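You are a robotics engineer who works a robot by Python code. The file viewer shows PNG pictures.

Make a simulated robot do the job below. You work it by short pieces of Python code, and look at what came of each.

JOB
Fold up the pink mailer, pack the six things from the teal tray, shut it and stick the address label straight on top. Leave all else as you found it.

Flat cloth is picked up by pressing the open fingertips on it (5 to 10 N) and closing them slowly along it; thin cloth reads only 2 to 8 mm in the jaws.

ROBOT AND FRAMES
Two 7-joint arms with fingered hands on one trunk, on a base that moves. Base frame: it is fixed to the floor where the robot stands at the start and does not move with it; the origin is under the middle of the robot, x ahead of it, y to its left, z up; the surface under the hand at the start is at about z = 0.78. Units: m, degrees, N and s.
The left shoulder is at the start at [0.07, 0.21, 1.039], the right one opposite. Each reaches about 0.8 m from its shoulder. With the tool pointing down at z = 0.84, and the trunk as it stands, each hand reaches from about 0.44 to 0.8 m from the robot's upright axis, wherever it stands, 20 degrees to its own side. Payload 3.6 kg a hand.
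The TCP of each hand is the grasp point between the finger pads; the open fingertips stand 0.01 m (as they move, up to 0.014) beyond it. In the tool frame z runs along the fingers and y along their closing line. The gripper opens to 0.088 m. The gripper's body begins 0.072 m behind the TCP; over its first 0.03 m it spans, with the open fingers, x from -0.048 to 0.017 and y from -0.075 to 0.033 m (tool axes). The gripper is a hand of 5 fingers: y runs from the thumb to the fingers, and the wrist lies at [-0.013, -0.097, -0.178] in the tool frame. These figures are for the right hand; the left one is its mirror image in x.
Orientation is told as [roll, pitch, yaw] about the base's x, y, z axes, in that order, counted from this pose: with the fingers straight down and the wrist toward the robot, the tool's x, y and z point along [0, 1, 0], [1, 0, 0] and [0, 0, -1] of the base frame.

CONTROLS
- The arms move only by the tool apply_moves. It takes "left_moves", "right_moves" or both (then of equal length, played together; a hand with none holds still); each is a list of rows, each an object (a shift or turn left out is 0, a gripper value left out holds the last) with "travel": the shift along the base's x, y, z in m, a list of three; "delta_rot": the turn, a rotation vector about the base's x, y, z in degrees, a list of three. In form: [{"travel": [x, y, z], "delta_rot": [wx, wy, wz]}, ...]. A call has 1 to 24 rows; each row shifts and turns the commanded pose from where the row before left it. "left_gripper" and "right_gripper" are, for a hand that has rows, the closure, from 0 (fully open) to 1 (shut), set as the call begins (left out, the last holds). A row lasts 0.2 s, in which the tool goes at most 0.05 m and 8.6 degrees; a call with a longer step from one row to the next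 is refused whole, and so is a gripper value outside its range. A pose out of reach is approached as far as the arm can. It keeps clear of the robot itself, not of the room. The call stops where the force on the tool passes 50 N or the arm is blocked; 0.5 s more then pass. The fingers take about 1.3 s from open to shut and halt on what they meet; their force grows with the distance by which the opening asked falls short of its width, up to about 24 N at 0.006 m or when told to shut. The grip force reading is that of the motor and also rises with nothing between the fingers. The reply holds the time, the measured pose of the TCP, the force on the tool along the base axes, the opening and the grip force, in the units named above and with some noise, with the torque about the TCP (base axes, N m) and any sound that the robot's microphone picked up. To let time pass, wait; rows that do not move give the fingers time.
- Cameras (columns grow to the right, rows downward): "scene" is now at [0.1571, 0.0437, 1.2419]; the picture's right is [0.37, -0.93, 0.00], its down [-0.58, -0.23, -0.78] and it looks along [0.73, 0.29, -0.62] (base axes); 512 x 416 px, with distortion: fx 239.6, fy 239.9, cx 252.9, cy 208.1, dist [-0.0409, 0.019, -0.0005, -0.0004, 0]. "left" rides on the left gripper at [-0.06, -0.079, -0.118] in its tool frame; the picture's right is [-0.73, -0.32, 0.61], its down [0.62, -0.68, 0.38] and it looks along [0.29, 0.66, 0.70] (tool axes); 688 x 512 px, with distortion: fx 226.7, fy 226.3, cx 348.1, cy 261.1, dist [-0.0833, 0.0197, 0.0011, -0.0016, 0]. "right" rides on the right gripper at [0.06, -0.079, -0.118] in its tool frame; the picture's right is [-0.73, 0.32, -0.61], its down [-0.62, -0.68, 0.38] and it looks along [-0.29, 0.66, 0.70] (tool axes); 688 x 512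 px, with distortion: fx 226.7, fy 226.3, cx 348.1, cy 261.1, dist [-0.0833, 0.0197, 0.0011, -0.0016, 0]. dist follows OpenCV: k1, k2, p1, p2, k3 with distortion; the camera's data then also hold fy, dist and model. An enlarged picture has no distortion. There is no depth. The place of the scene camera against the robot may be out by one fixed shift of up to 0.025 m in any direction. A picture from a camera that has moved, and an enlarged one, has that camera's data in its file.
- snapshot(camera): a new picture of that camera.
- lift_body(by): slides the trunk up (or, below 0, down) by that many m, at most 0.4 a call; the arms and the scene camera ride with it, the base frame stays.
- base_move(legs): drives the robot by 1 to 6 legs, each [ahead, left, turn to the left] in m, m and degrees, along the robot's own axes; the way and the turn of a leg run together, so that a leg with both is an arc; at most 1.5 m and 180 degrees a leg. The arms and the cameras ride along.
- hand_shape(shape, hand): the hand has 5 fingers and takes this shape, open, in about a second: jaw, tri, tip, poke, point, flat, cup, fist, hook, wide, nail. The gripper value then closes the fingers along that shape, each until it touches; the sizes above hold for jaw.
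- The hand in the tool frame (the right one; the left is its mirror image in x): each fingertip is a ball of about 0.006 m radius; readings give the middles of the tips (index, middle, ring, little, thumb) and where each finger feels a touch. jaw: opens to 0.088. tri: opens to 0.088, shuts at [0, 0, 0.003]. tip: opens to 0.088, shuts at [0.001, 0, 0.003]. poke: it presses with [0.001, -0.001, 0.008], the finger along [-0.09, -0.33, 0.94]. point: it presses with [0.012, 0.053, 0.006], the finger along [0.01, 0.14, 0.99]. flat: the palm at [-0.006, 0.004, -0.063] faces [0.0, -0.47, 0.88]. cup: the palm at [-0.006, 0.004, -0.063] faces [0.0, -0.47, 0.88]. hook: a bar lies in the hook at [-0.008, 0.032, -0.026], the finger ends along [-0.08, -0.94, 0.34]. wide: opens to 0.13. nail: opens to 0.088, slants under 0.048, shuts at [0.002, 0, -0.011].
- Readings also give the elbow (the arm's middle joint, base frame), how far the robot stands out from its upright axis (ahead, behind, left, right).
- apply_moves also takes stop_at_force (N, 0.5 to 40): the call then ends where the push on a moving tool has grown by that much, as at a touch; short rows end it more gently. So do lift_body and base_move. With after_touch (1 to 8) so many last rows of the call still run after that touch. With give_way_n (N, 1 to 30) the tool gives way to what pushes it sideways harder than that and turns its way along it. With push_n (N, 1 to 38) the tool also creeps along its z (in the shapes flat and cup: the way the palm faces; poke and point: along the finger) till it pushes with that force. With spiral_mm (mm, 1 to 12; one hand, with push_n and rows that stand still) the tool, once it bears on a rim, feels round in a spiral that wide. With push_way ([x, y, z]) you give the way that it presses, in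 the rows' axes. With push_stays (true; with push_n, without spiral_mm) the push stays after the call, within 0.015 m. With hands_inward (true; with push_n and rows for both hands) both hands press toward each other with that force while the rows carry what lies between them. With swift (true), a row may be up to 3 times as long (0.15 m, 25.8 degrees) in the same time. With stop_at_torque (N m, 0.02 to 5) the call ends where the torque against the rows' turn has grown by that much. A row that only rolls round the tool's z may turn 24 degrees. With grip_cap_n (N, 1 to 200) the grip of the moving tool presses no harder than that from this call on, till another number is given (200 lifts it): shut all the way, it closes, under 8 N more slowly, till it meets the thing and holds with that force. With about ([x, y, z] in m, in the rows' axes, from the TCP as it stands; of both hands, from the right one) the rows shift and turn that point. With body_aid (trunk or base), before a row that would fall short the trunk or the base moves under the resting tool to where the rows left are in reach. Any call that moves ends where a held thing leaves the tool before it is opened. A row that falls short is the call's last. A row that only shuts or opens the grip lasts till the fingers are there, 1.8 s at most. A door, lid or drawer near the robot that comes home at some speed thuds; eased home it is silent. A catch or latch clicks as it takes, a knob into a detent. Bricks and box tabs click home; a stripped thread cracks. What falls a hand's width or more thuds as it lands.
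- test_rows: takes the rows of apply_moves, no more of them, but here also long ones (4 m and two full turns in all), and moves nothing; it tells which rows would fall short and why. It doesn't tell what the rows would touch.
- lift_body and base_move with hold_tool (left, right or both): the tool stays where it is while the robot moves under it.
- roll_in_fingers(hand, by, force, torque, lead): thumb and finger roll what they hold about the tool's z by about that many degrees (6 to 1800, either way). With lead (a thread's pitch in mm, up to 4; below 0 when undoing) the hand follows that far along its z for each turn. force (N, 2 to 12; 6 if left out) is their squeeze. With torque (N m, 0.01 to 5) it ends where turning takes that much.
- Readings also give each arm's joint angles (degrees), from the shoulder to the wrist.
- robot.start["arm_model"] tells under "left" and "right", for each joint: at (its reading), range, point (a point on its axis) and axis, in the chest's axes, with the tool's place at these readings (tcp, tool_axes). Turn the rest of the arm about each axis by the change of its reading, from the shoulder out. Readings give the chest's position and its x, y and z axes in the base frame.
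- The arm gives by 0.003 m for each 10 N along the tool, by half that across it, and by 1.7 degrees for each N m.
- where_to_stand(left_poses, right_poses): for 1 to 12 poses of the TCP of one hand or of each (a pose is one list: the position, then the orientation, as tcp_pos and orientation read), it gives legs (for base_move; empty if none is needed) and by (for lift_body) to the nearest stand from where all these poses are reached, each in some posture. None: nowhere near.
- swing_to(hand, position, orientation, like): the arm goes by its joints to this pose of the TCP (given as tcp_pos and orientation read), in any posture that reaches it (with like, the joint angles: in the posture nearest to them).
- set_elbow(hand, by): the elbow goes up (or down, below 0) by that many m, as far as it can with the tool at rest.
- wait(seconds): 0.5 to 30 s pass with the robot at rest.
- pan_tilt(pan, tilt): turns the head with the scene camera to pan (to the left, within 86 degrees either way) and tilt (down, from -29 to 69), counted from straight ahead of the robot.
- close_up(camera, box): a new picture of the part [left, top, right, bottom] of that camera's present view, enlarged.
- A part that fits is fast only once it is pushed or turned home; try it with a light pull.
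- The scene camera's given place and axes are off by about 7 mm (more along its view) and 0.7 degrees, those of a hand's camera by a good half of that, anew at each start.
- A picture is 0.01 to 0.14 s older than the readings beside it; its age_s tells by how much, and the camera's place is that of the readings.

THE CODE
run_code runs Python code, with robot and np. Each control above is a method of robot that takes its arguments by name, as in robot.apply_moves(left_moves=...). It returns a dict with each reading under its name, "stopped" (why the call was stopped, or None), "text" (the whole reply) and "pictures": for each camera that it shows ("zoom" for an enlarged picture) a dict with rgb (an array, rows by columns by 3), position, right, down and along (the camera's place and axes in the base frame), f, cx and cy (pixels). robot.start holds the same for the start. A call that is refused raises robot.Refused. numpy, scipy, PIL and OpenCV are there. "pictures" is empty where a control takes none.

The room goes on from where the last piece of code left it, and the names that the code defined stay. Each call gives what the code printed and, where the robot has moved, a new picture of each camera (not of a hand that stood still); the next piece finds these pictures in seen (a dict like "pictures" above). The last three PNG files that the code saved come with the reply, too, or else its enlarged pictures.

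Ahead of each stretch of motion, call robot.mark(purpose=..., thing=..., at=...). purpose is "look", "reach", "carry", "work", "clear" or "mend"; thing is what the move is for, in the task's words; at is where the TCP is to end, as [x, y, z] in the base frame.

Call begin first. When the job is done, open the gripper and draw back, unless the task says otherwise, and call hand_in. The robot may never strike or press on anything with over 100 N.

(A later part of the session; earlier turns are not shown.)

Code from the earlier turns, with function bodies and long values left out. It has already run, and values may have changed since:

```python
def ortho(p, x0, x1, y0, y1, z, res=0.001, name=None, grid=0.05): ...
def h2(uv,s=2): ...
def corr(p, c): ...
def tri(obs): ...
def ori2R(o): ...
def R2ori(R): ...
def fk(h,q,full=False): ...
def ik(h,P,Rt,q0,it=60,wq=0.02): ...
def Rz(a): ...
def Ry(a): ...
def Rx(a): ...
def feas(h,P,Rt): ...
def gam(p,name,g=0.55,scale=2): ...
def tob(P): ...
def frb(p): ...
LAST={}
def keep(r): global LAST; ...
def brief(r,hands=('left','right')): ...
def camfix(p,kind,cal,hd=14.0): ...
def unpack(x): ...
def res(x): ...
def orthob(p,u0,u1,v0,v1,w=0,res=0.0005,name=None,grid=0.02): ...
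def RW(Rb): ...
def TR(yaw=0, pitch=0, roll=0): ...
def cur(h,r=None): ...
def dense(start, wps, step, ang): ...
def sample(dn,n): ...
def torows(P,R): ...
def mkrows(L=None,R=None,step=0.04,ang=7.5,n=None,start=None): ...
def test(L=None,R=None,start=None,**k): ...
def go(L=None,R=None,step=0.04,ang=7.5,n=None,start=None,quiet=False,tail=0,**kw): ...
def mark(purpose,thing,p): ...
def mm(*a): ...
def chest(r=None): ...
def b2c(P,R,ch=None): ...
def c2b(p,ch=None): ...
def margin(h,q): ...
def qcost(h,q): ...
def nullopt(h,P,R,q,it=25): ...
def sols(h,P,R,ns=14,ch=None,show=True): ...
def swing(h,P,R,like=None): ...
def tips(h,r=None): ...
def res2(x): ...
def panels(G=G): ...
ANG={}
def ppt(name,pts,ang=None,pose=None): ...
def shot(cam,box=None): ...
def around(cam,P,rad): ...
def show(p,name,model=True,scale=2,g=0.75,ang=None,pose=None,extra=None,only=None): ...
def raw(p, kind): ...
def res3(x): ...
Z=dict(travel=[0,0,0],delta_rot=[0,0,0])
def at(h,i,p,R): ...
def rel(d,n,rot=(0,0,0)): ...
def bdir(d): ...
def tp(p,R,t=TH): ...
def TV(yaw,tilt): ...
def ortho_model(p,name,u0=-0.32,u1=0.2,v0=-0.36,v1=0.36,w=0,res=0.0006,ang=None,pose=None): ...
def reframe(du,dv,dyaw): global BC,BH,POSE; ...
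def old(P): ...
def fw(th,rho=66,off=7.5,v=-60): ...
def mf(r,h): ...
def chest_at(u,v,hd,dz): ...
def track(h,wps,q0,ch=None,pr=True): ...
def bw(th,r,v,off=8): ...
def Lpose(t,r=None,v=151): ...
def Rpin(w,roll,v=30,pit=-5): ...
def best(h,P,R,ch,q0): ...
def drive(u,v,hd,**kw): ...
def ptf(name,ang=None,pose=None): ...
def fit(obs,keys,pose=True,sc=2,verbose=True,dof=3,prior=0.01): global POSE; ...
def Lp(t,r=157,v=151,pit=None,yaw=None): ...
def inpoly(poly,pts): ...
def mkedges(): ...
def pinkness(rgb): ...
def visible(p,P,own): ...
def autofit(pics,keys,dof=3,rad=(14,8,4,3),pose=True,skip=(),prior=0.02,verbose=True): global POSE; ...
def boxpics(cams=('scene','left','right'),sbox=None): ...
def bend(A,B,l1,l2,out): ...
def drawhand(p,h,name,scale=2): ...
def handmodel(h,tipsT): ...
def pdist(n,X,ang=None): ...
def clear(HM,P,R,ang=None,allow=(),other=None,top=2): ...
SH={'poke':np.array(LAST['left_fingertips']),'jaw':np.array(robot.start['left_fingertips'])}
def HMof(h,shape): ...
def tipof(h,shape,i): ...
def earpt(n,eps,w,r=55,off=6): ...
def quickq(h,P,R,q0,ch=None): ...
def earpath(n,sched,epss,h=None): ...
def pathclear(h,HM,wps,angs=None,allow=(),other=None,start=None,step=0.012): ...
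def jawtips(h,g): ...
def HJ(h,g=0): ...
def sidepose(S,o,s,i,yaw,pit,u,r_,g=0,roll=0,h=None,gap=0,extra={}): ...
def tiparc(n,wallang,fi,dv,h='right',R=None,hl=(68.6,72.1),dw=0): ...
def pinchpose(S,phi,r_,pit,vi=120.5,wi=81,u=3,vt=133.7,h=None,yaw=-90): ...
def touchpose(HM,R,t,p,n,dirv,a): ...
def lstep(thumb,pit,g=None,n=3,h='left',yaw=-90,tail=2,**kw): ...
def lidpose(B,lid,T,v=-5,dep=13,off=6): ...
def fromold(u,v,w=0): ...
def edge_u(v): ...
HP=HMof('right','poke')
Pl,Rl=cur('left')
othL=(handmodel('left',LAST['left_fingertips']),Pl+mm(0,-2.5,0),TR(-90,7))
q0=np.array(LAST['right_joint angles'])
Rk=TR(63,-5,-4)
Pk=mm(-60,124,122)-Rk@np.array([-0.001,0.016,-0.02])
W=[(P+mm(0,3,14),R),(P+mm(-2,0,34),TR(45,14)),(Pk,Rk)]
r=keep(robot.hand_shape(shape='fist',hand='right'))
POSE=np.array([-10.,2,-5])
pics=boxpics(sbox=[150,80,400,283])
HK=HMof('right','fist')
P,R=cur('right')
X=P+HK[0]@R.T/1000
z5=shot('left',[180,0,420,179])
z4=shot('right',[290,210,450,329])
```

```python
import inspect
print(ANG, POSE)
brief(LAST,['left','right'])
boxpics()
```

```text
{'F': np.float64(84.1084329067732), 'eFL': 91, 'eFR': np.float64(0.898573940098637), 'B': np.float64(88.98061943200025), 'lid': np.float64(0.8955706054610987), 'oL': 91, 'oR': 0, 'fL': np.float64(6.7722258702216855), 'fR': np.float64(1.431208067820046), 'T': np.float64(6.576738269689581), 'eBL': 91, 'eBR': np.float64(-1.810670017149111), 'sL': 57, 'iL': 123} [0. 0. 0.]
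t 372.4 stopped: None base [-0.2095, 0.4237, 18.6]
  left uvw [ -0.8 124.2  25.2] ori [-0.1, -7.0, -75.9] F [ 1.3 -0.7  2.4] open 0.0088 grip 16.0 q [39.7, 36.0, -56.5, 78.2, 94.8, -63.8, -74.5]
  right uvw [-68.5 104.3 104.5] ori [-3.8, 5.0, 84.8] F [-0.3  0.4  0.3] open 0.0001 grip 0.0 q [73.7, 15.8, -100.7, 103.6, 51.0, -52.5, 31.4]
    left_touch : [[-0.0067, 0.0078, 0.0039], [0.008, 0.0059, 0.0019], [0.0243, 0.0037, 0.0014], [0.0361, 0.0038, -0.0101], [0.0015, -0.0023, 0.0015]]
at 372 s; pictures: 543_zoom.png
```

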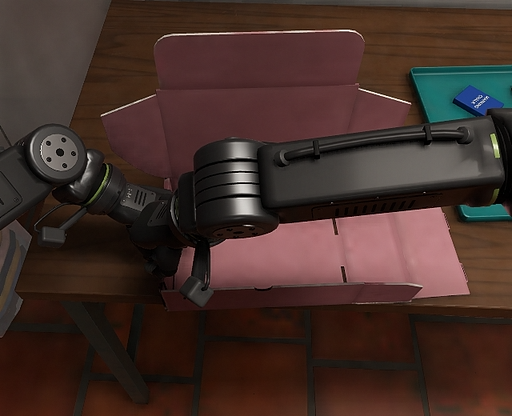

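```python
from PIL import Image
pl=shot('left'); pr=shot('right')
print(type(pl), pl.keys() if isinstance(pl,dict) else None)
for n,p in (('l',pl),('r',pr)):
    Image.fromarray(p['rgb']).resize((p['rgb'].shape[1]*3//2,p['rgb'].shape[0]*3//2)).save(f'{n}.png')
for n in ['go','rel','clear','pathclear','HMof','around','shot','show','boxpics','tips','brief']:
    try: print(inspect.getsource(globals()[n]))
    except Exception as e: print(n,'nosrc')
```

```text
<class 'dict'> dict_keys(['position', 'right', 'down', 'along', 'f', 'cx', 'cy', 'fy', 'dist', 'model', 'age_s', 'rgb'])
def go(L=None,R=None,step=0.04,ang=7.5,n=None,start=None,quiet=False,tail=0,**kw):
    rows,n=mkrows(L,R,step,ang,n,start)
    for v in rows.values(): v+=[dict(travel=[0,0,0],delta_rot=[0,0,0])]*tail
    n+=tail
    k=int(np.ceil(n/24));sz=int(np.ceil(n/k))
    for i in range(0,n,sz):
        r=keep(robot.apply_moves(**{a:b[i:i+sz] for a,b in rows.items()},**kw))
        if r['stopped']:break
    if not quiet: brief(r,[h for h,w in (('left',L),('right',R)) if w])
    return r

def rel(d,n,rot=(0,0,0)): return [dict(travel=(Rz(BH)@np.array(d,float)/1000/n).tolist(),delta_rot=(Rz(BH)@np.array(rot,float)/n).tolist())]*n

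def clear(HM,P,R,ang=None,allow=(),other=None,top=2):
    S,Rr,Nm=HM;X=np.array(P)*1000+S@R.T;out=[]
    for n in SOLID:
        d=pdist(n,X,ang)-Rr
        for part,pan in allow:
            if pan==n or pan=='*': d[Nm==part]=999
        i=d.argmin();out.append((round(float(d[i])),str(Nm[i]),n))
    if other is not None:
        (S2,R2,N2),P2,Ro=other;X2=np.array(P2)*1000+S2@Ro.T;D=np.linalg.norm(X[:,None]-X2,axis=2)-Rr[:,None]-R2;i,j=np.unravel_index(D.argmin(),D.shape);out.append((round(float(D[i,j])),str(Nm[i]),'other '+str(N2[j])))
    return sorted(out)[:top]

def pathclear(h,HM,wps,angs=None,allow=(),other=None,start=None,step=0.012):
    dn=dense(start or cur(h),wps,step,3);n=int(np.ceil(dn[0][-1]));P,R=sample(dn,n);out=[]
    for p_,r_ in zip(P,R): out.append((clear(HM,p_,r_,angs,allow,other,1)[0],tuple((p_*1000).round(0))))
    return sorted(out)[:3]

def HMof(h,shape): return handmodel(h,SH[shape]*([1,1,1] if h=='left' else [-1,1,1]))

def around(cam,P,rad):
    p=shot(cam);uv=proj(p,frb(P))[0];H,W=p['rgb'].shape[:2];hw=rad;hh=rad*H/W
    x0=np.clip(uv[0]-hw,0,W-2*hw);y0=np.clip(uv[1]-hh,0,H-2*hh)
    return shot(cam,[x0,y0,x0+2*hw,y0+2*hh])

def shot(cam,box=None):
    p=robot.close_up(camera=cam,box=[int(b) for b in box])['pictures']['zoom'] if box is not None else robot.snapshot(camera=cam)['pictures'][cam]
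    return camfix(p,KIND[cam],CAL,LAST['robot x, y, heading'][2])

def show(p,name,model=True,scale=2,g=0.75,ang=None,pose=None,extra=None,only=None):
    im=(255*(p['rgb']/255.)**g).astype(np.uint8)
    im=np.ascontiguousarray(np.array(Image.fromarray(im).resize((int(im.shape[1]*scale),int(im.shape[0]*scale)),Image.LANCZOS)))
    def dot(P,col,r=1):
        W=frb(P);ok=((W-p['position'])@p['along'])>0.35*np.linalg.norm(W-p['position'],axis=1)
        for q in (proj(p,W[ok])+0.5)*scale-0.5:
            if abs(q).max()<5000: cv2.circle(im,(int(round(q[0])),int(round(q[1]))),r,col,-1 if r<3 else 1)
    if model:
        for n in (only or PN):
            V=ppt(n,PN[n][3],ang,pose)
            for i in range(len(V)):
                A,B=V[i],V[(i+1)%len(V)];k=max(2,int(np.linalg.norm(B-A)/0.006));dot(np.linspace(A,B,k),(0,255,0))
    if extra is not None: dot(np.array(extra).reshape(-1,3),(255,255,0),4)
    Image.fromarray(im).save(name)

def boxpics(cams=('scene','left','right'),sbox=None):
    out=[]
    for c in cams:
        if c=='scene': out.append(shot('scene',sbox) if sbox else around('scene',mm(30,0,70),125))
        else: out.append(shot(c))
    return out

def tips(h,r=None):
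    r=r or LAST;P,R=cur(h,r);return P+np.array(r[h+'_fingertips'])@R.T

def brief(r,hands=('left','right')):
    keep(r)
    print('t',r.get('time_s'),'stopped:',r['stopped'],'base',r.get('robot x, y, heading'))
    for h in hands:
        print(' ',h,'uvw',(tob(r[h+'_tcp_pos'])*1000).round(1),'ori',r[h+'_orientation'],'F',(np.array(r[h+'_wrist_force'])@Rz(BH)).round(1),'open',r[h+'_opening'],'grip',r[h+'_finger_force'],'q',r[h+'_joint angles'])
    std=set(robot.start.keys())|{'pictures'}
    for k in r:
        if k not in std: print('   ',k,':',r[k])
at 372 s; pictures: l.png, r.png
```

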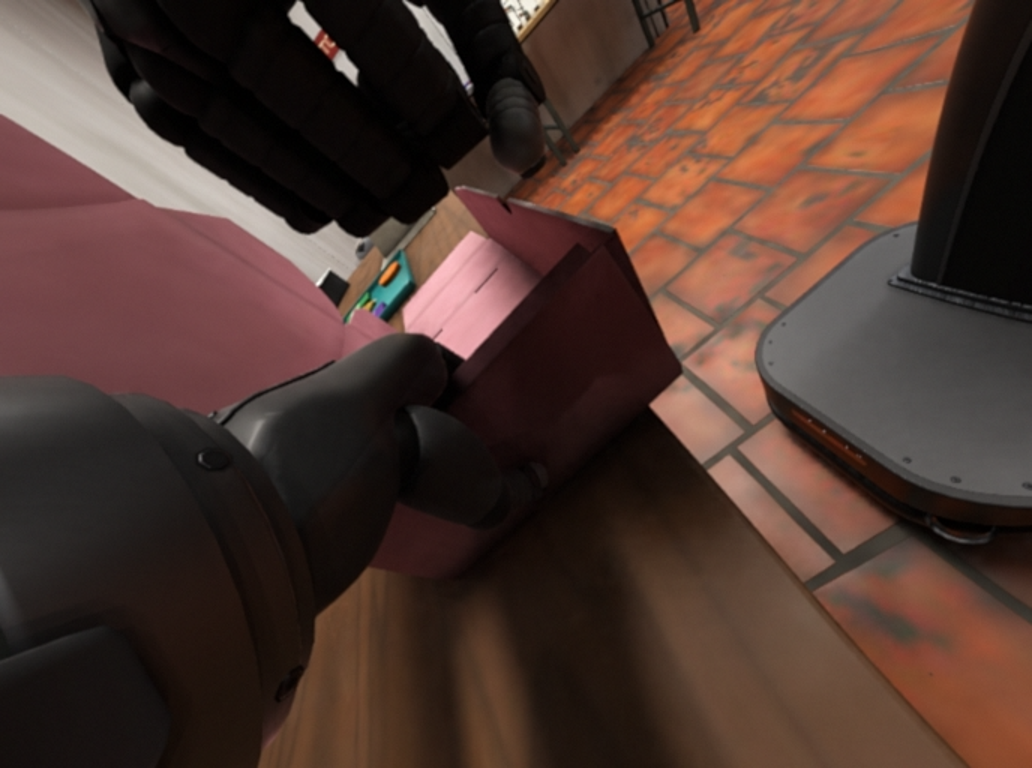

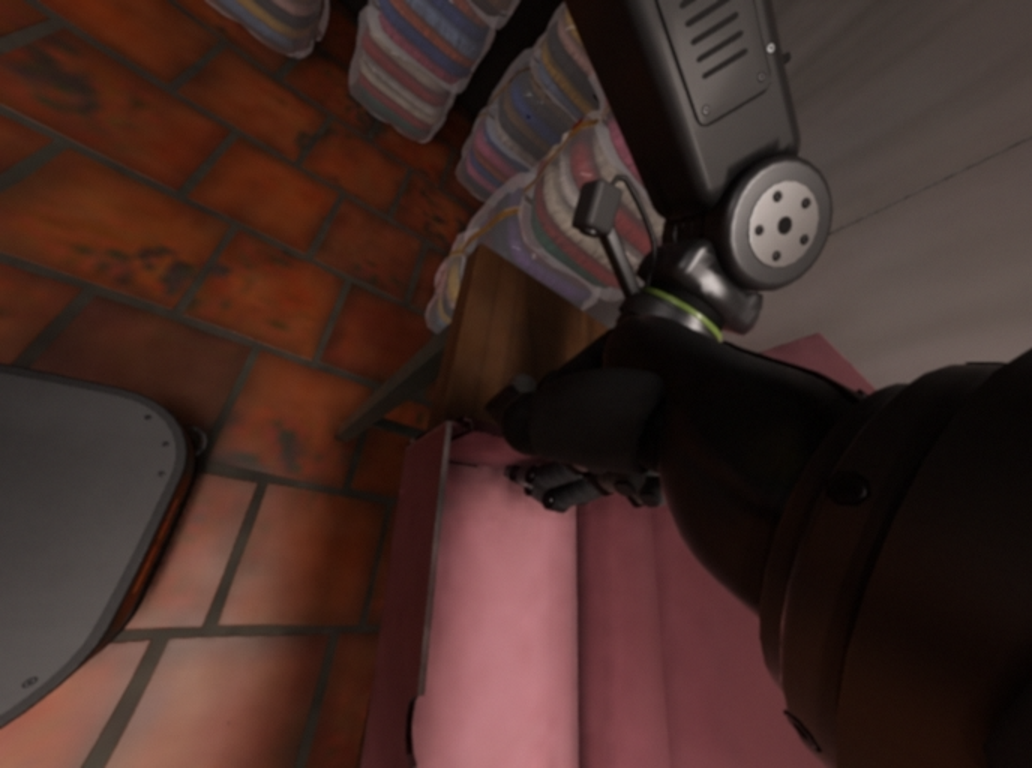

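```python
S,Rr,Nm=HK
print(set(Nm))
HLj=HJ('left',0.92)
oth=(HLj,)+cur('left')
kn=np.array([-7.5,9.5,-28+7+2])/1000  # underside of the middle phalanx
for yaw in (20,30,40,50):
  for roll in (-10,0,10):
    R=TR(yaw,0,roll)
    P=mm(-54,120,78)-R@kn
    c=clear(HK,P,R,allow=[(n,pn) for n in set(Nm) if 'mid' in n for pn in ('sL','iL','oL')],other=oth,top=4)
    print(yaw,roll,(P*1000).round(0),c, ((P+R@np.array([.018,.017,-.016]))*1000).round(0))
```

```text
{np.str_('wrist'), np.str_('t0'), np.str_('t3'), np.str_('f0'), np.str_('f1'), np.str_('cam'), np.str_('thenar'), np.str_('f3'), np.str_('t4'), np.str_('f2'), np.str_('t1'), np.str_('palm'), np.str_('t2'), np.str_('f4')}
20 -10 [-64. 121.  58.] [(-2, 'f1', 'iL'), (-2, 'f1', 'sL'), (1, 'f1', 'oL'), (2, 'f1', 'eFL')] [-55. 146.  71.]
20 0 [-65. 124.  59.] [(-2, 'f1', 'iL'), (-2, 'f1', 'sL'), (1, 'f1', 'oL'), (2, 'f1', 'eFL')] [-56. 147.  75.]
20 10 [-67. 127.  61.] [(-2, 'f1', 'iL'), (-2, 'f1', 'sL'), (1, 'f1', 'oL'), (2, 'f1', 'eFL')] [-56. 147.  79.]
30 -10 [-64. 119.  58.] [(-2, 'f1', 'iL'), (-2, 'f1', 'sL'), (-2, 'f4', 'oL'), (0, 'f4', 'eFL')] [-60. 145.  71.]
30 0 [-66. 122.  59.] [(-2, 'f1', 'iL'), (-2, 'f1', 'sL'), (-1, 'f4', 'oL'), (2, 'f4', 'eFL')] [-60. 146.  75.]
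30 10 [-68. 125.  61.] [(-2, 'f1', 'iL'), (-2, 'f1', 'sL'), (1, 'f4', 'oL'), (2, 'f1', 'eFL')] [-60. 146.  79.]
40 -10 [-64. 117.  58.] [(-6, 'f4', 'oL'), (-6, 'f4', 'sL'), (-4, 'f4', 'eFL'), (-2, 'f1', 'iL')] [-64. 144.  71.]
40 0 [-66. 120.  59.] [(-5, 'f4', 'oL'), (-5, 'f4', 'sL'), (-2, 'f1', 'iL'), (-1, 'f4', 'eFL')] [-65. 144.  75.]
40 10 [-68. 122.  61.] [(-2, 'f1', 'iL'), (-2, 'f1', 'sL'), (-2, 'f4', 'oL'), (2, 'f4', 'eFL')] [-65. 144.  79.]
50 -10 [-63. 115.  58.] [(-8, 'f4', 'oL'), (-8, 'f4', 'sL'), (-7, 'f4', 'eFL'), (-5, 'f4', 'iL')] [-68. 142.  71.]
50 0 [-66. 118.  59.] [(-7, 'f4', 'sL'), (-6, 'f4', 'oL'), (-4, 'f4', 'iL'), (-3, 'f4', 'eFL')] [-69. 142.  75.]
50 10 [-68. 120.  61.] [(-4, 'f4', 'iL'), (-4, 'f4', 'sL'), (-2, 'f4', 'oL'), (-1, 'f3', 'other palm')] [-69. 142.  79.]
at 372 s; pictures: none, as the robot has not moved
```

```python
R=TR(25,0,8); P=mm(-54,119.5,78)-R@kn
print(P*1000)
w=[(P+mm(0,0,22),R),(P+mm(0,0,10),R)]
test(R=w+[(P-mm(0,0,8),R)])
print(pathclear('right',HK,w,other=oth))
```

```text
[-66.86623904 124.61282362  60.22870495]
every row is in reach
right fingertips at the last pose, as now bent (base frame): [[0.147, 0.658, 0.882], [0.155, 0.648, 0.876], [0.163, 0.638, 0.877], [0.171, 0.63, 0.881], [0.15, 0.686, 0.852]]
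[((8, 'f1', 'iL'), (np.float64(-67.0), np.float64(125.0), np.float64(70.0))), ((16, 'f2', 'other palm'), (np.float64(-67.0), np.float64(125.0), np.float64(82.0))), ((17, 'f2', 'other palm'), (np.float64(-67.0), np.float64(123.0), np.float64(84.0)))]
at 372 s; pictures: scene
```

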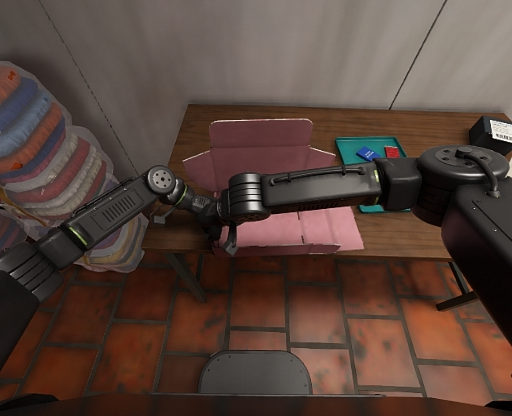

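```python
Pk=P;Rk=R
mark('reach','top of the left inner wall',Pk)
r=go(R=w,step=0.02,ang=7)
r=go(R=[(Pk-mm(0,0,3),Rk)],step=0.004,stop_at_force=4)
print(r['text'][:900])
pl=shot('left'); pr=shot('right')
for n,p in (('l',pl),('r',pr)):
    show(p,f'{n}.png',model=False,scale=1.5,g=0.6)
```

```text
t 374.5 stopped: None base [-0.2095, 0.4237, 18.6]
  right uvw [-67.7 123.4  69.6] ori [7.9, 0.2, 46.7] F [ 0.4  0.  -0.2] open 0.0001 grip 0.1 q [57.0, 13.9, -93.1, 102.5, 24.4, -64.9, 72.8]
    left_touch : [[-0.0057, 0.0078, 0.0033], [0.0082, 0.006, 0.0017], [0.0243, 0.004, 0.001], [0.0366, 0.0037, -0.0118], [0.0011, -0.0017, 0.001]]
    right joints allow a turn about the tool's z of : [20.0, -50.0]
t 376.0 stopped: stopped in row 4 (right hand): the force on the tool changed by as much as was asked; the commanded pose now lies on the row's line, as far along as the tool got base [-0.2095, 0.4237, 18.6]
  right uvw [-66.  126.3  62.3] ori [7.9, 0.1, 46.8] F [-0.2 -0.   0.1] open 0.0001 grip 0.1 q [57.1, 13.2, -94.0, 101.0, 23.9, -63.9, 73.3]
    left_touch : [[-0.006, 0.0074, 0.0041], [0.0083, 0.0061, 0.0023], [0.0227, 0.0053, 0.0007], [0.0365, 0.0041, -0.0107], [0.0017, -0.0017, 0.0014]]
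    right_touch : [None, [-0.0115, 0.0139, -0.0217], None, None, None]
    right joints allow a turn about the tool's z of : [20.0, -50.0]
    stopped in row 4 (right hand) : the force on the tool changed by as much as was asked; the commanded pose now lies on the row's line, as far along as the tool got
time_s: 376.0
left_tcp_pos: [0.2114, 0.6872, 0.8077]
left_orientation: [-0.1, -6.9, -75.8]
left_wrist_force: [0.4, 0.0, 2.6]
left_moment: [-0.04, 0.03, 0.02]
left_opening: 0.0086
left_finger_force: 16.1
left_shape: jaw
left_fingertips: [[-0.006, 0.0115, 0.0038], [0.0091, 0.0106, 0.0038], [0.0232, 0.0088, 0.0017], [0.0354, 0.0082, -0.0098], [0.0014, -0.006, 0.0011]]
left_touch: [[-0.006, 0.0074, 0.0041], [0.0083, 0.0061, 0.0023], [0.0227, 0.0053, 0.0007], [0.0365, 0.0041, -0.0107], [0.0017, -0.0017, 0.0014]]
left_joint angles: [39.7, 35.9, -56.5, 77.9, 94.8, -63.8, -74.7]
left_elbow: [-0.092, 0.8548, 1.0348]
right_tcp_pos: [0.1502, 0.6652, 0.845]
right_orientation: [7.9, 0.1, 46.8]
right_wrist_force: [-0.2, -0.1, 0.1]
right_moment: [-0.01, -0.02, -0.01]
right_opening: 0.0001
right_finger_force: 0.1
right_shape: fist
right_fingertips: [[0.0056, -0.0048, -0.0481], [-0.0079, -0.0065, -0.0494
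at 376 s; pictures: scene, right, l.png, r.png
```

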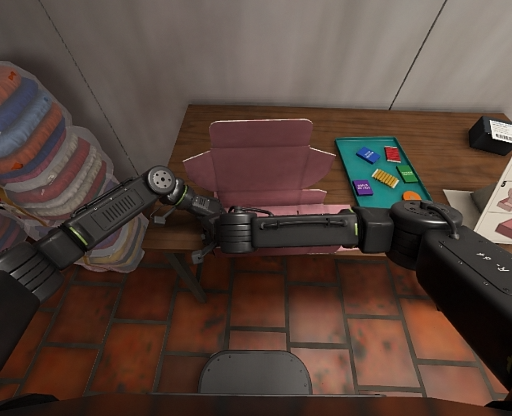

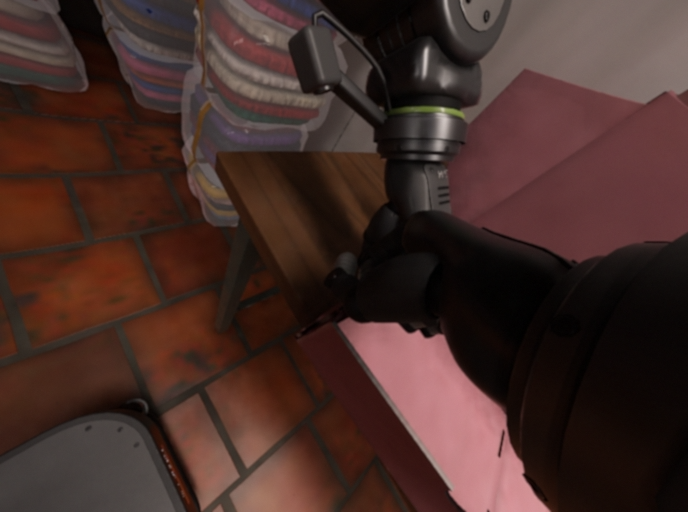

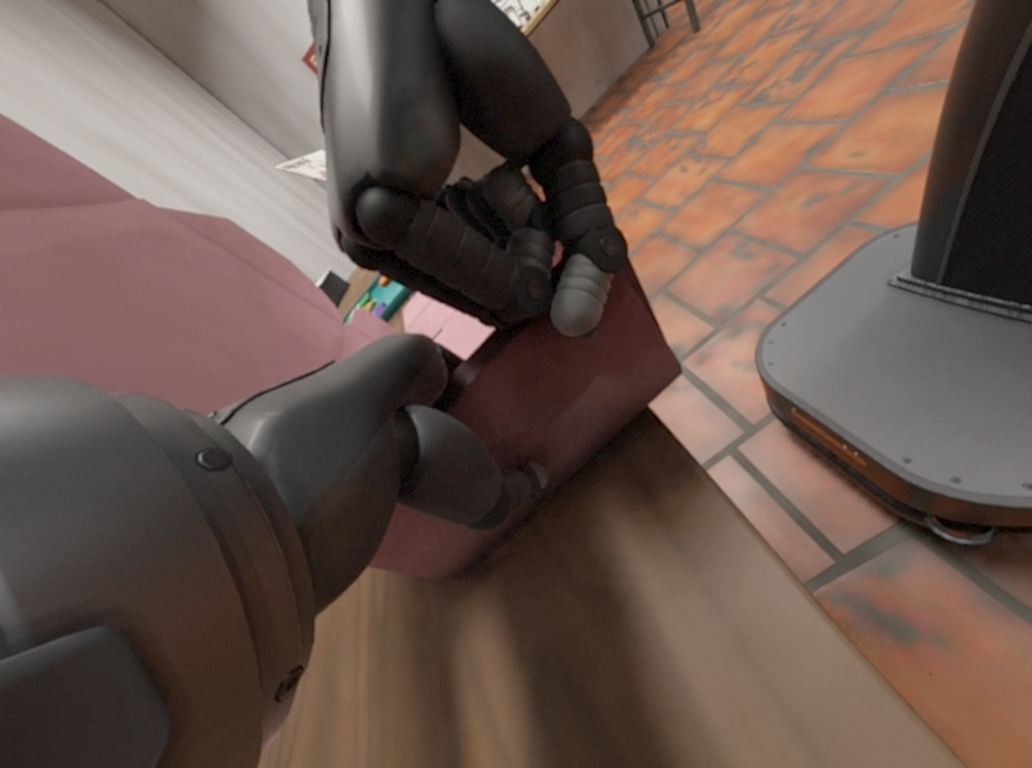

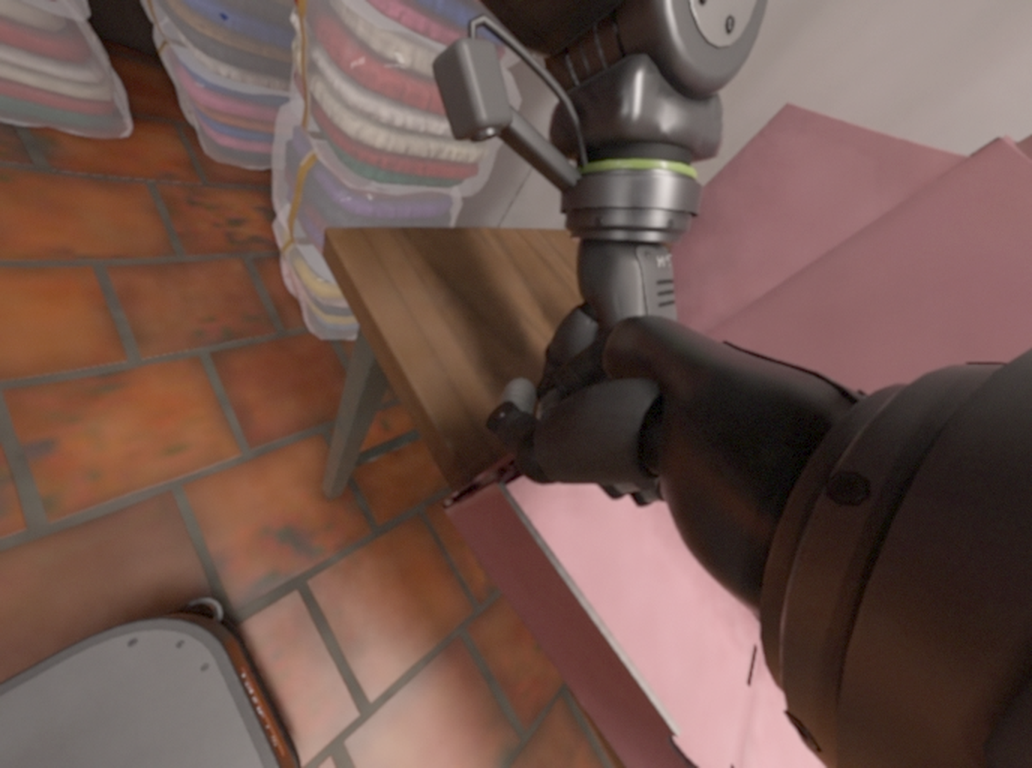

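```python
mark('work','left inner wall: press its top down',Pk-mm(0,0,5))
r=keep(robot.apply_moves(left_moves=[Z]*2,grip_cap_n=7)); brief(r,['left'])
r=keep(robot.apply_moves(right_moves=rel((0,-3,-14),10)+[Z]*2,stop_at_force=34)); brief(r)
print([l for l in r['text'].split('\n') if 'sound' in l or 'click' in l])
P,R=cur('right'); 
print([None if t is None else ((P+R@np.array(t))*1000).round(1) for t in r.get('right_touch',[])])
pl=shot('left'); pr=shot('right')
for n,p in (('l',pl),('r',pr)):
    show(p,f'{n}.png',model=False,scale=1.5,g=0.6)
```

```text
t 377.1 stopped: None base [-0.2095, 0.4237, 18.6]
  left uvw [ -1.1 124.   25.2] ori [-0.1, -6.8, -75.9] F [ 0.2 -1.2  1.8] open 0.01 grip 7.7 q [39.7, 35.8, -56.5, 77.9, 94.8, -63.8, -74.7]
    left_mean force : [0.72, -0.06, 1.52]
    left_touch : [[-0.0062, 0.0079, 0.0028], [0.0074, 0.0064, 0.0021], [0.023, 0.0033, 0.0014], None, [0.0023, -0.0019, 0.0002]]
    right_mean force : [-0.4, 0.21, 1.25]
    right_touch : [None, [-0.0116, 0.0172, -0.0215], None, None, None]
    left joints allow a turn about the tool's z of : [100.0, -90.0]
t 379.7 stopped: None base [-0.2095, 0.4237, 18.6]
  left uvw [ -1.7 124.2  24.8] ori [-0.1, -6.8, -75.9] F [ 2.4 -1.2 -1.4] open 0.0101 grip 7.1 q [39.7, 35.6, -56.6, 77.4, 94.8, -63.9, -75.0]
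  right uvw [-64.7 125.7  60.4] ori [7.1, -1.4, 46.8] F [ 0.6  6.2 26.5] open 0.0001 grip 0.2 q [56.3, 13.5, -94.2, 100.9, 21.6, -63.4, 73.5]
    left_mean force : [2.72, -0.59, -0.65]
    left_touch : [[-0.0062, 0.0081, 0.0025], [0.0094, 0.0059, 0.0019], [0.0228, 0.0053, 0.0009], [0.0378, 0.004, -0.0102], [0.0015, -0.0017, 0.0013]]
    right_mean force : [-1.74, 6.35, 26.18]
    right_touch : [None, [-0.0109, 0.0166, -0.021], None, None, None]
    right joints allow a turn about the tool's z of : [90.0, -40.0]
[]
[None, array([-44.4, 120.4,  80.3]), None, None, None]
at 380 s; pictures: scene, l.png, r.png
```

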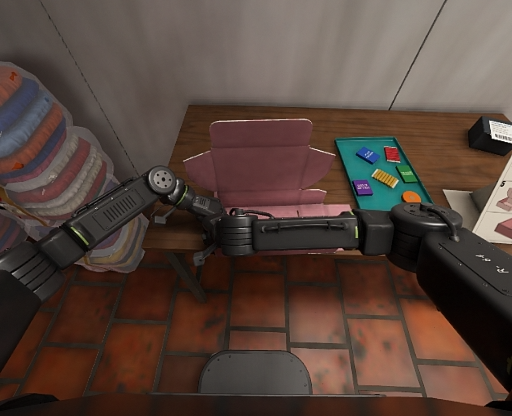

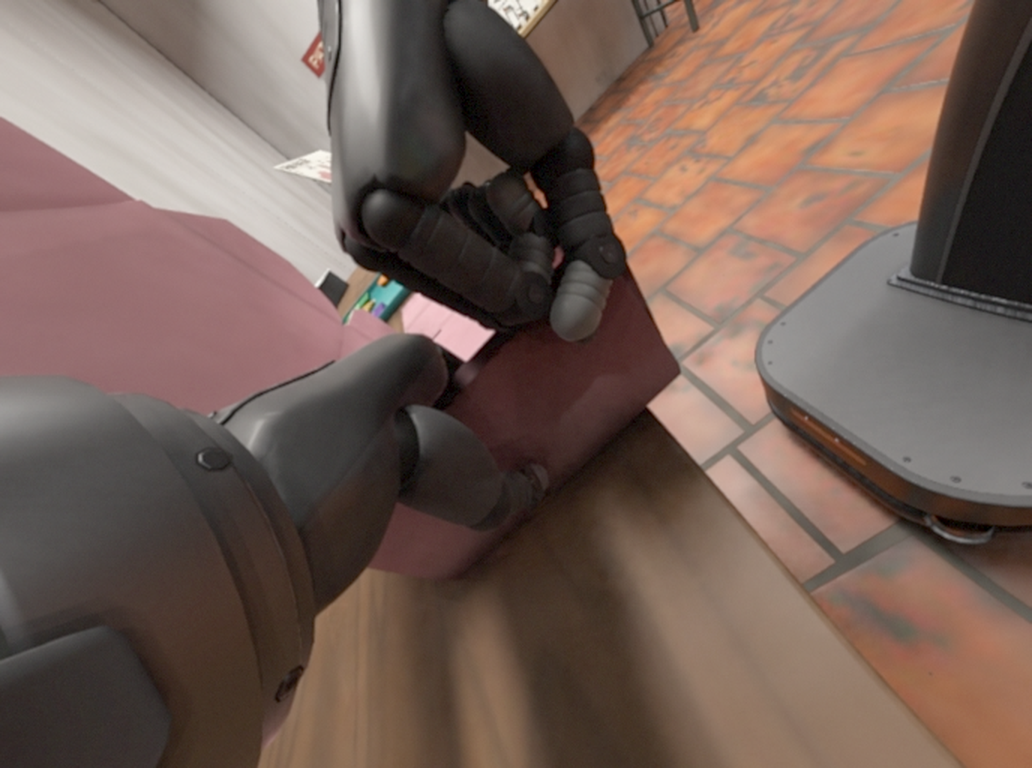

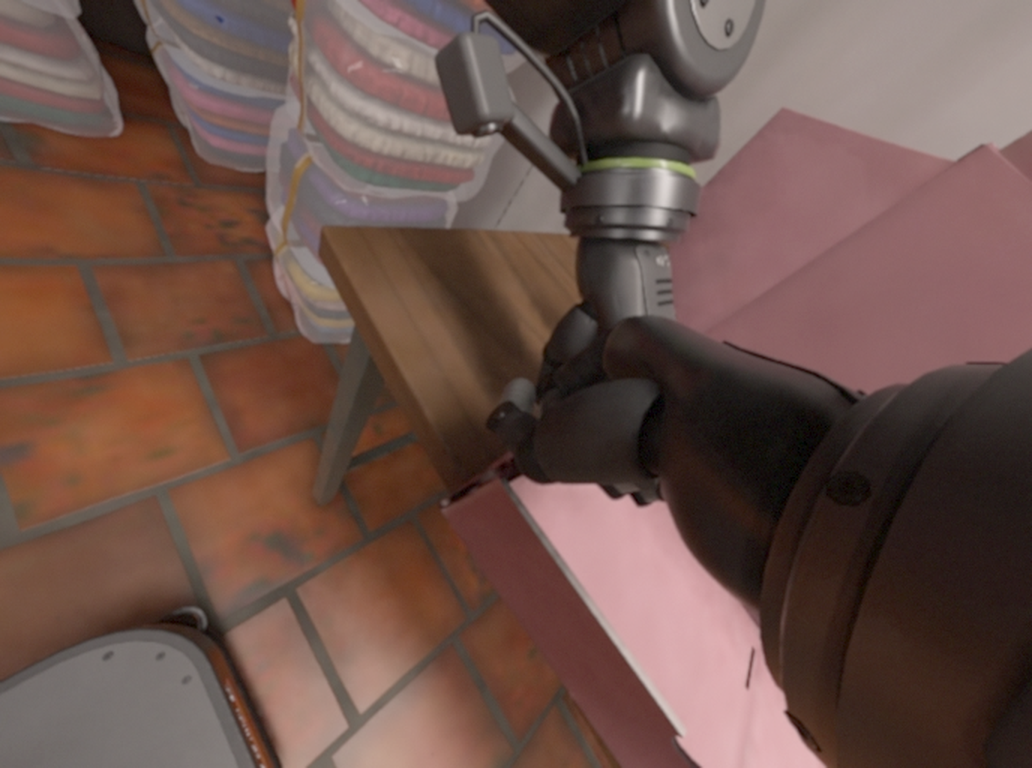

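```python
p1=around('right',mm(-80,122,60),45)
p2=around('left',mm(-45,122,76),45)
show(p1,'a.png',model=False,scale=1.3,g=0.5)
show(p2,'b.png',model=False,scale=1.3,g=0.5)
show(p1,'c.png',model=True,scale=1.3,g=0.5,only=['F','oL','sL','iL','eFL'])
print(LAST['text'][-600:])
```

```text
491], [-0.021, -0.0077, -0.0528], [-0.0306, -0.0081, -0.0555], [0.0171, 0.0155, -0.016]]
right_touch: [-, [-0.0109, 0.0166, -0.021], -, -, -]
right_joint angles: [56.3, 13.5, -94.2, 100.9, 21.6, -63.4, 73.5]
right_elbow: [0.1758, 0.2847, 1.0554]
right joints allow a turn about the tool's z of: [90.0, -40.0]
trunk travel left (down, up): [-0.764, 0.176]
robot x, y, heading: [-0.2095, 0.4237, 18.6]
stands out: [0.551, 0.267, 0.448, 0.305]
chest position: [-0.2092, 0.4247, 1.2285]
chest axes: [[0.9495, 0.3137, -0.0006], [-0.3137, 0.9495, -0.001], [0.0002, 0.0012, 1.0]]
head pan, tilt: [0.1, 54.9]
at 380 s; pictures: a.png, b.png, c.png
```

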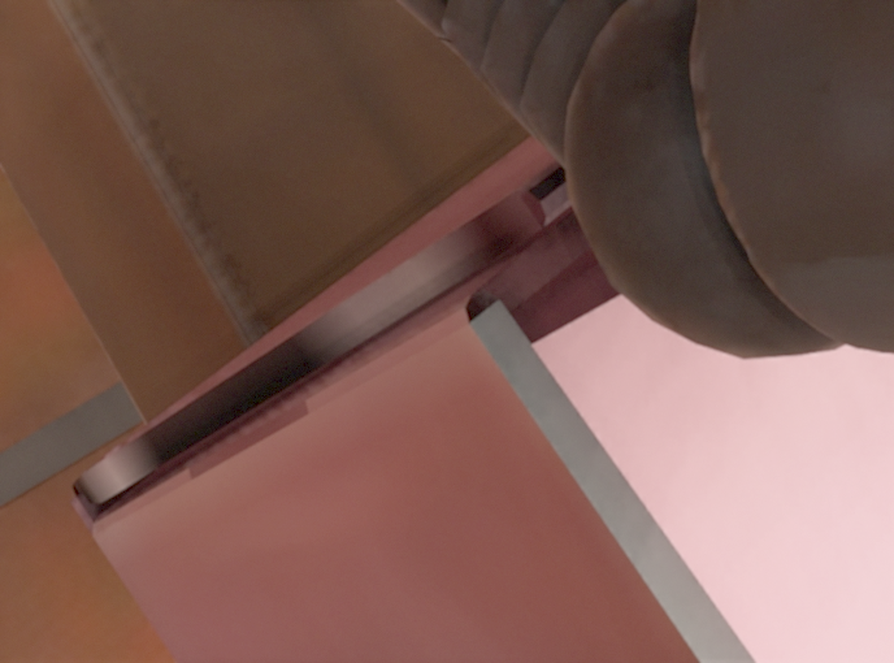

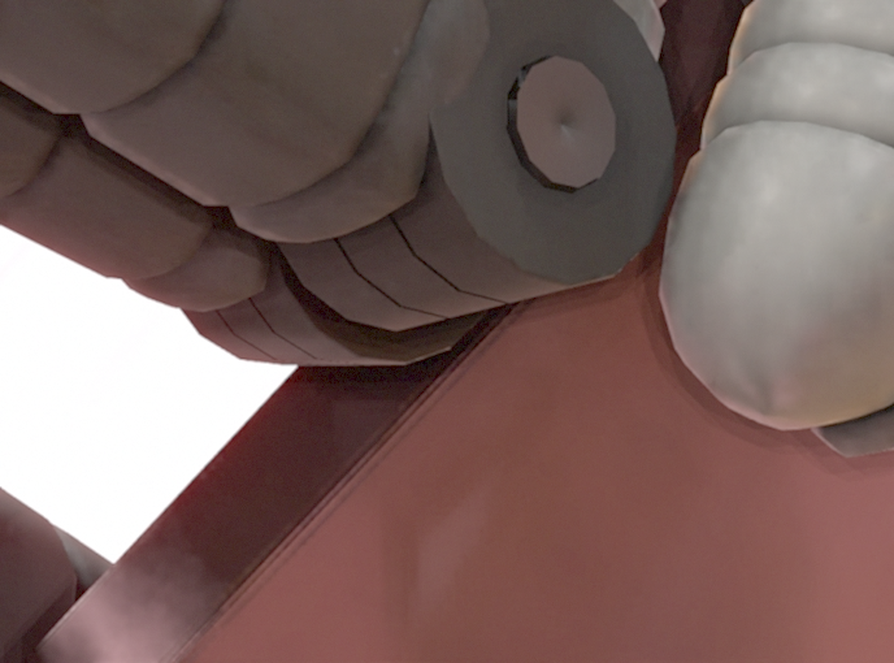

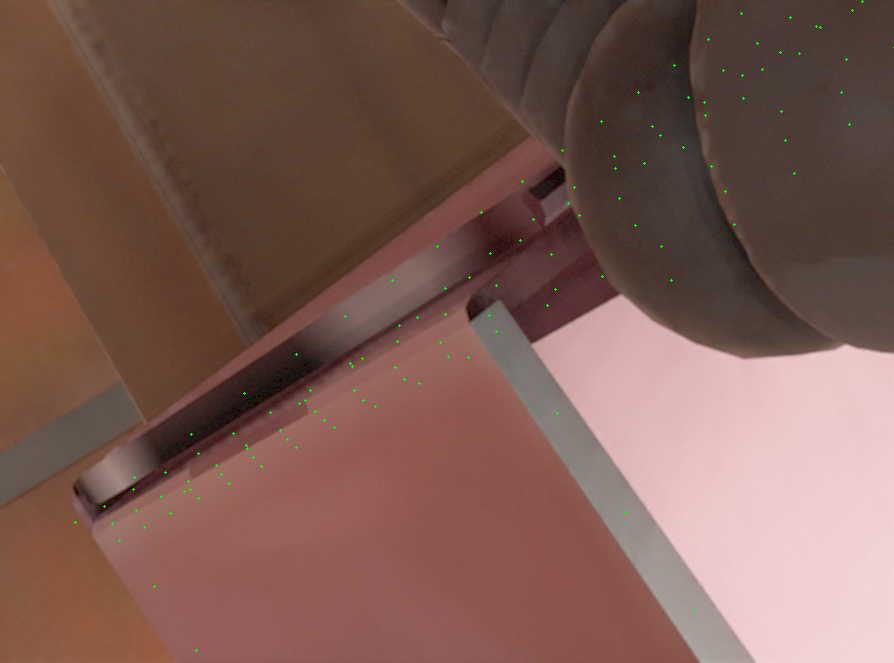

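```python
r=keep(robot.apply_moves(right_moves=rel((0,-0.5,-6),6)+[Z]*2,stop_at_force=14)); brief(r)
P,R=cur('right'); 
print([None if t is None else ((P+R@np.array(t))*1000).round(1) for t in r.get('right_touch',[])])
p1=around('right',mm(-80,122,60),45)
p2=around('left',mm(-45,122,76),45)
show(p1,'a.png',model=False,scale=1.3,g=0.5)
show(p2,'b.png',model=False,scale=1.3,g=0.5)
```

```text
t 381.6 stopped: None base [-0.2095, 0.4237, 18.6]
  left uvw [ -2.9 125.8  24.2] ori [0.0, -6.8, -76.0] F [ 2.6 -1.5 -3.7] open 0.0106 grip 7.2 q [39.8, 35.5, -56.6, 77.1, 94.8, -63.9, -75.1]
  right uvw [-65.1 125.6  59.5] ori [7.1, -2.0, 46.9] F [ 0.9  4.2 39.4] open 0.0001 grip 0.0 q [55.9, 13.6, -94.2, 100.9, 20.4, -63.2, 73.8]
    left_mean force : [3.27, -0.62, -2.44]
    left_touch : [[-0.0065, 0.0087, 0.0026], [0.0091, 0.0065, 0.0017], [0.0229, 0.0046, 0.001], [0.0368, 0.0038, -0.0112], [0.0025, -0.0019, 0.0016]]
    right_mean force : [-0.91, 4.45, 38.88]
    right_touch : [None, [-0.0107, 0.0186, -0.0204], None, None, None]
    right joints allow a turn about the tool's z of : [90.0, -40.0]
[None, array([-43.3, 121.4,  79. ]), None, None, None]
at 382 s; pictures: scene, a.png, b.png
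```

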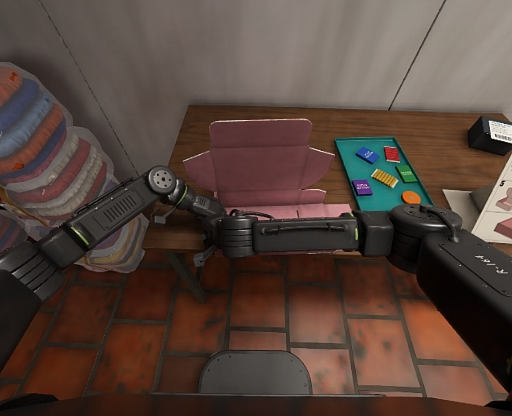

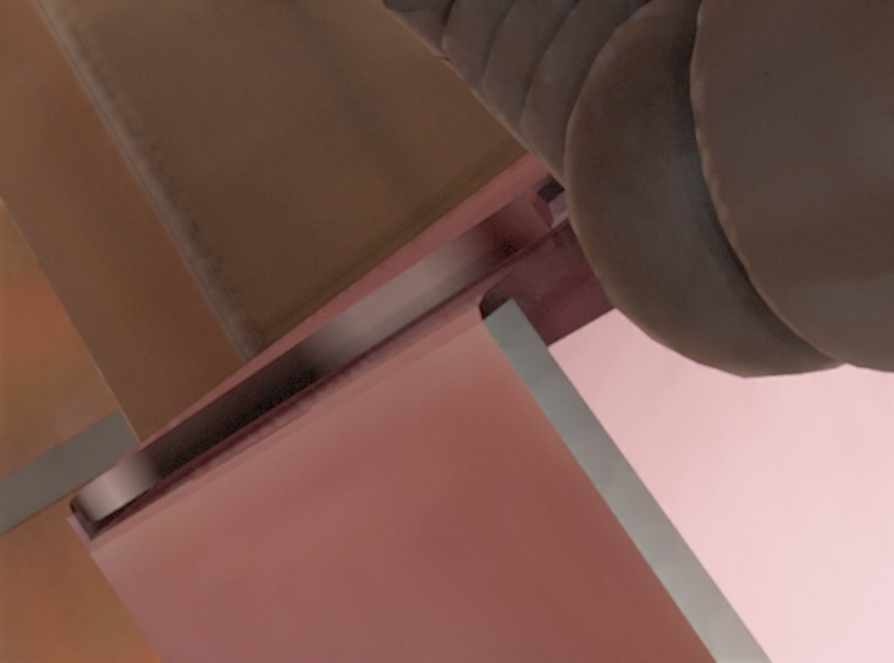

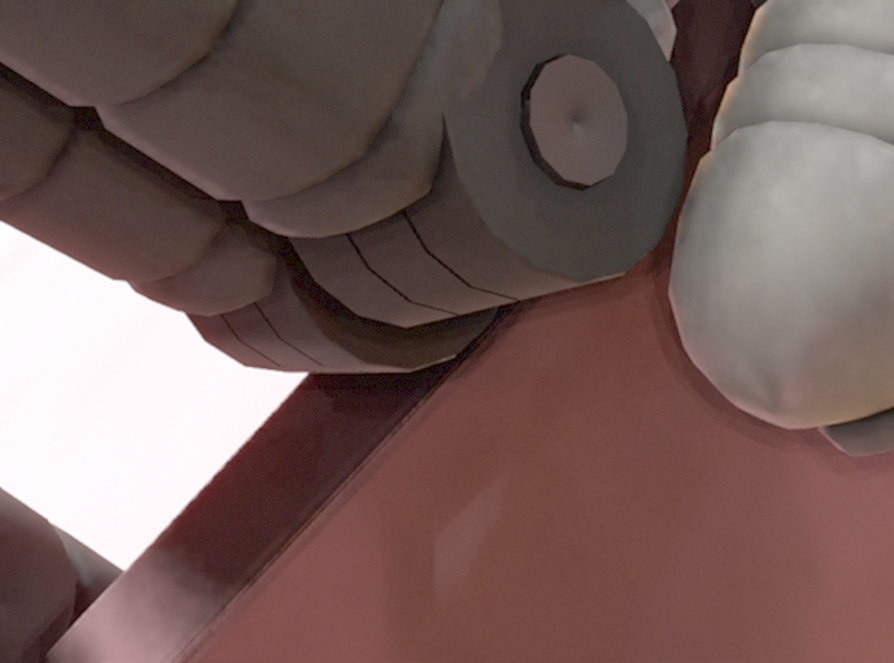

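```python
mark('work','left inner wall: press it out against the ears',cur('left')[0])
r=keep(robot.apply_moves(left_moves=[Z]*4,left_gripper=1.0,grip_cap_n=200)); brief(r)
P,R=cur('right'); 
print([None if t is None else ((P+R@np.array(t))*1000).round(1) for t in r.get('right_touch',[])])
P,R=cur('left'); 
print([None if t is None else ((P+R@np.array(t))*1000).round(1) for t in r.get('left_touch',[])])
p1=around('right',mm(-80,122,60),45)
p2=around('left',mm(-45,122,76),45)
show(p1,'a.png',model=False,scale=1.3,g=0.5)
show(p2,'b.png',model=False,scale=1.3,g=0.5)
```

```text
t 383.1 stopped: None base [-0.2095, 0.4237, 18.6]
  left uvw [ -3.1 126.2  24. ] ori [-0.1, -6.9, -76.0] F [ 2.1 -0.9 -3.7] open 0.0082 grip 24.6 q [39.8, 35.5, -56.5, 77.0, 94.9, -64.0, -75.2]
  right uvw [-65.2 125.7  59.4] ori [7.0, -2.0, 46.9] F [ 0.4  2.5 40. ] open 0.0001 grip 0.1 q [55.9, 13.6, -94.2, 100.9, 20.4, -63.2, 73.8]
    left_mean force : [1.93, 0.1, -3.25]
    left_touch : [[-0.005, 0.0087, 0.0027], [0.009, 0.0069, 0.0016], [0.0243, 0.0046, 0.0009], [0.0396, 0.0041, -0.0109], [0.0013, -0.0017, 0.0005]]
    right_mean force : [-1.2, 3.59, 39.29]
    right_touch : [None, [-0.0098, 0.0183, -0.0196], None, None, None]
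    left joints allow a turn about the tool's z of : [100.0, -80.0]
[None, array([-44.1, 122.3,  78.2]), None, None, None]
[array([ -9.2, 118. ,  22.3]), array([  4.9, 118. ,  23.2]), array([ 20.4, 118.4,  23.6]), array([ 35.9, 118.2,  35.2]), array([ -1.6, 127.6,  23.3])]
at 383 s; pictures: scene, a.png, b.png
```

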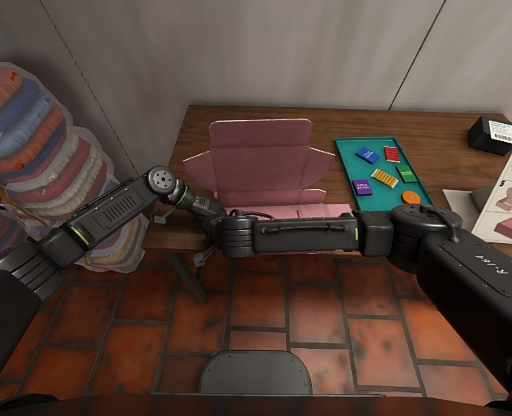

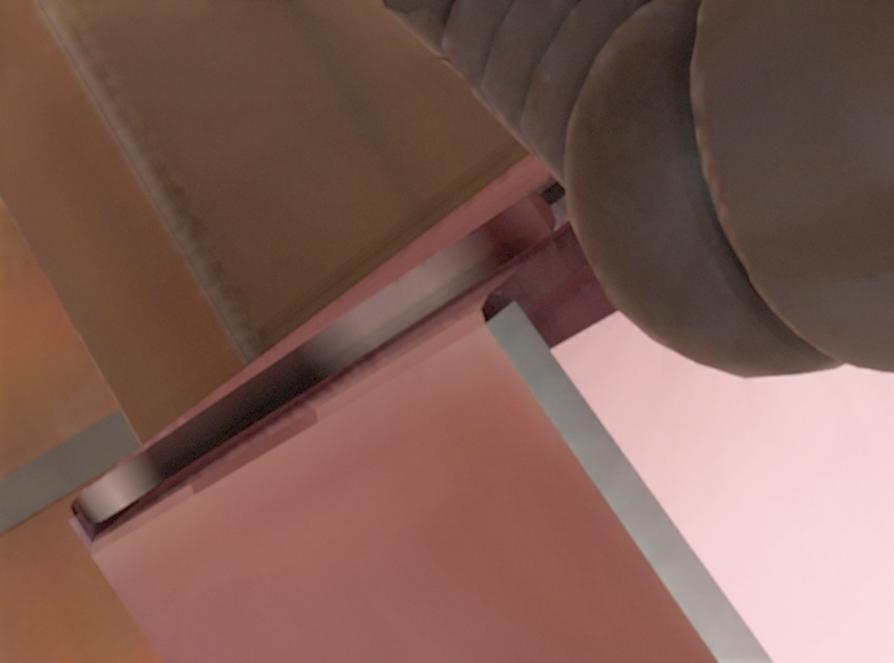

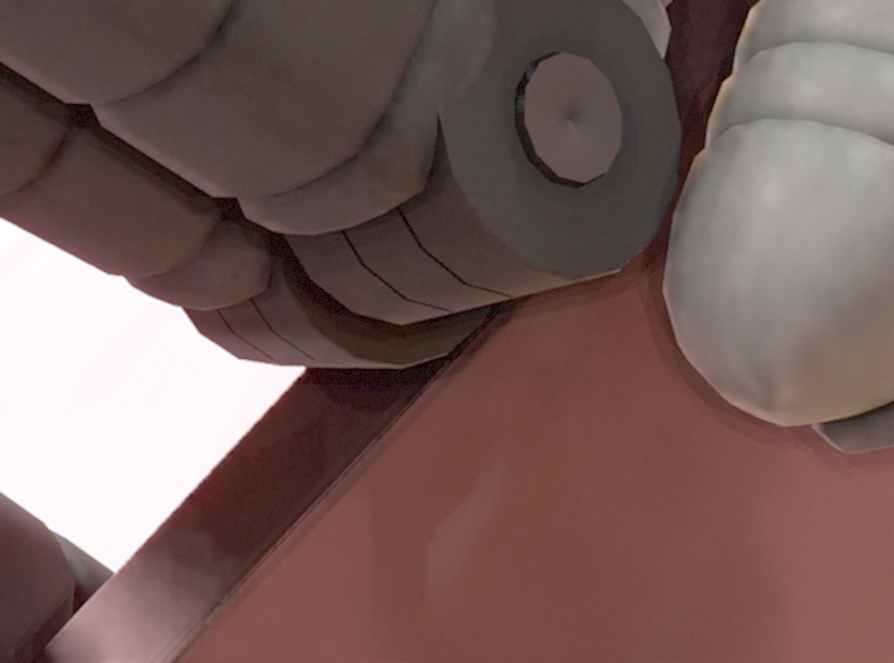

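```python
print(list(robot.start.keys())); print(LAST['text'])
ps=shot('scene')
print(tob(ps['position'])*1000, tob(pl['position'])*1000, tob(p1['position'])*1000)
```

```text
['stopped', 'text', 'time_s', 'left_tcp_pos', 'left_orientation', 'left_wrist_force', 'left_moment', 'left_opening', 'left_finger_force', 'left_shape', 'left_fingertips', 'left_joint angles', 'left_elbow', 'right_tcp_pos', 'right_orientation', 'right_wrist_force', 'right_moment', 'right_opening', 'right_finger_force', 'right_shape', 'right_fingertips', 'right_joint angles', 'right_elbow', 'trunk travel left (down, up)', 'robot x, y, heading', 'stands out', 'chest position', 'chest axes', 'head pan, tilt', 'pictures', 'arm_model']
time_s: 383.1
left_tcp_pos: [0.2088, 0.6882, 0.8067]
left_orientation: [-0.1, -6.9, -76.0]
left_wrist_force: [2.3, -0.1, -3.7]
left_mean force: [1.93, 0.1, -3.25]
left_moment: [-0.01, -0.05, 0.01]
left_opening: 0.0082
left_finger_force: 24.6
left_shape: jaw
left_fingertips: [[-0.0036, 0.0109, 0.0038], [0.0099, 0.0108, 0.0023], [0.0251, 0.0091, 0.0012], [0.0399, 0.0087, -0.0097], [0.0012, -0.0054, 0.0008]]
left_touch: [[-0.005, 0.0087, 0.0027], [0.009, 0.0069, 0.0016], [0.0243, 0.0046, 0.0009], [0.0396, 0.0041, -0.0109], [0.0013, -0.0017, 0.0005]]
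left_joint angles: [39.8, 35.5, -56.5, 77.0, 94.9, -64.0, -75.2]
left_elbow: [-0.087, 0.8529, 1.0354]
right_tcp_pos: [0.1512, 0.6649, 0.8421]
right_orientation: [7.0, -2.0, 46.9]
right_wrist_force: [-0.6, 2.5, 40.0]
right_mean force: [-1.2, 3.59, 39.29]
right_moment: [0.11, -0.86, 0.07]
right_opening: 0.0001
right_finger_force: 0.1
right_shape: fist
right_fingertips: [[0.0056, -0.0048, -0.0481], [-0.0084, -0.0061, -0.0479], [-0.021, -0.0077, -0.0528], [-0.0306, -0.0081, -0.0555], [0.0171, 0.0155, -0.016]]
right_touch: [-, [-0.0098, 0.0183, -0.0196], -, -, -]
right_joint angles: [55.9, 13.6, -94.2, 100.9, 20.4, -63.2, 73.8]
right_elbow: [0.1777, 0.285, 1.0555]
left joints allow a turn about the tool's z of: [100.0, -80.0]
trunk travel left (down, up): [-0.764, 0.176]
robot x, y, heading: [-0.2095, 0.4237, 18.6]
stands out: [0.551, 0.267, 0.447, 0.306]
chest position: [-0.2106, 0.4249, 1.2275]
chest axes: [[0.9495, 0.3136, 0.0005], [-0.3136, 0.9495, -0.0006], [-0.0007, 0.0004, 1.0]]
head pan, tilt: [0.1, 54.9]
[-347.96771618   38.82421163  606.21926507] [-51.13794545 224.12958693 136.72193859] [-158.30844804  130.54958318  180.25252836]
at 383 s; pictures: none, as the robot has not moved
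```

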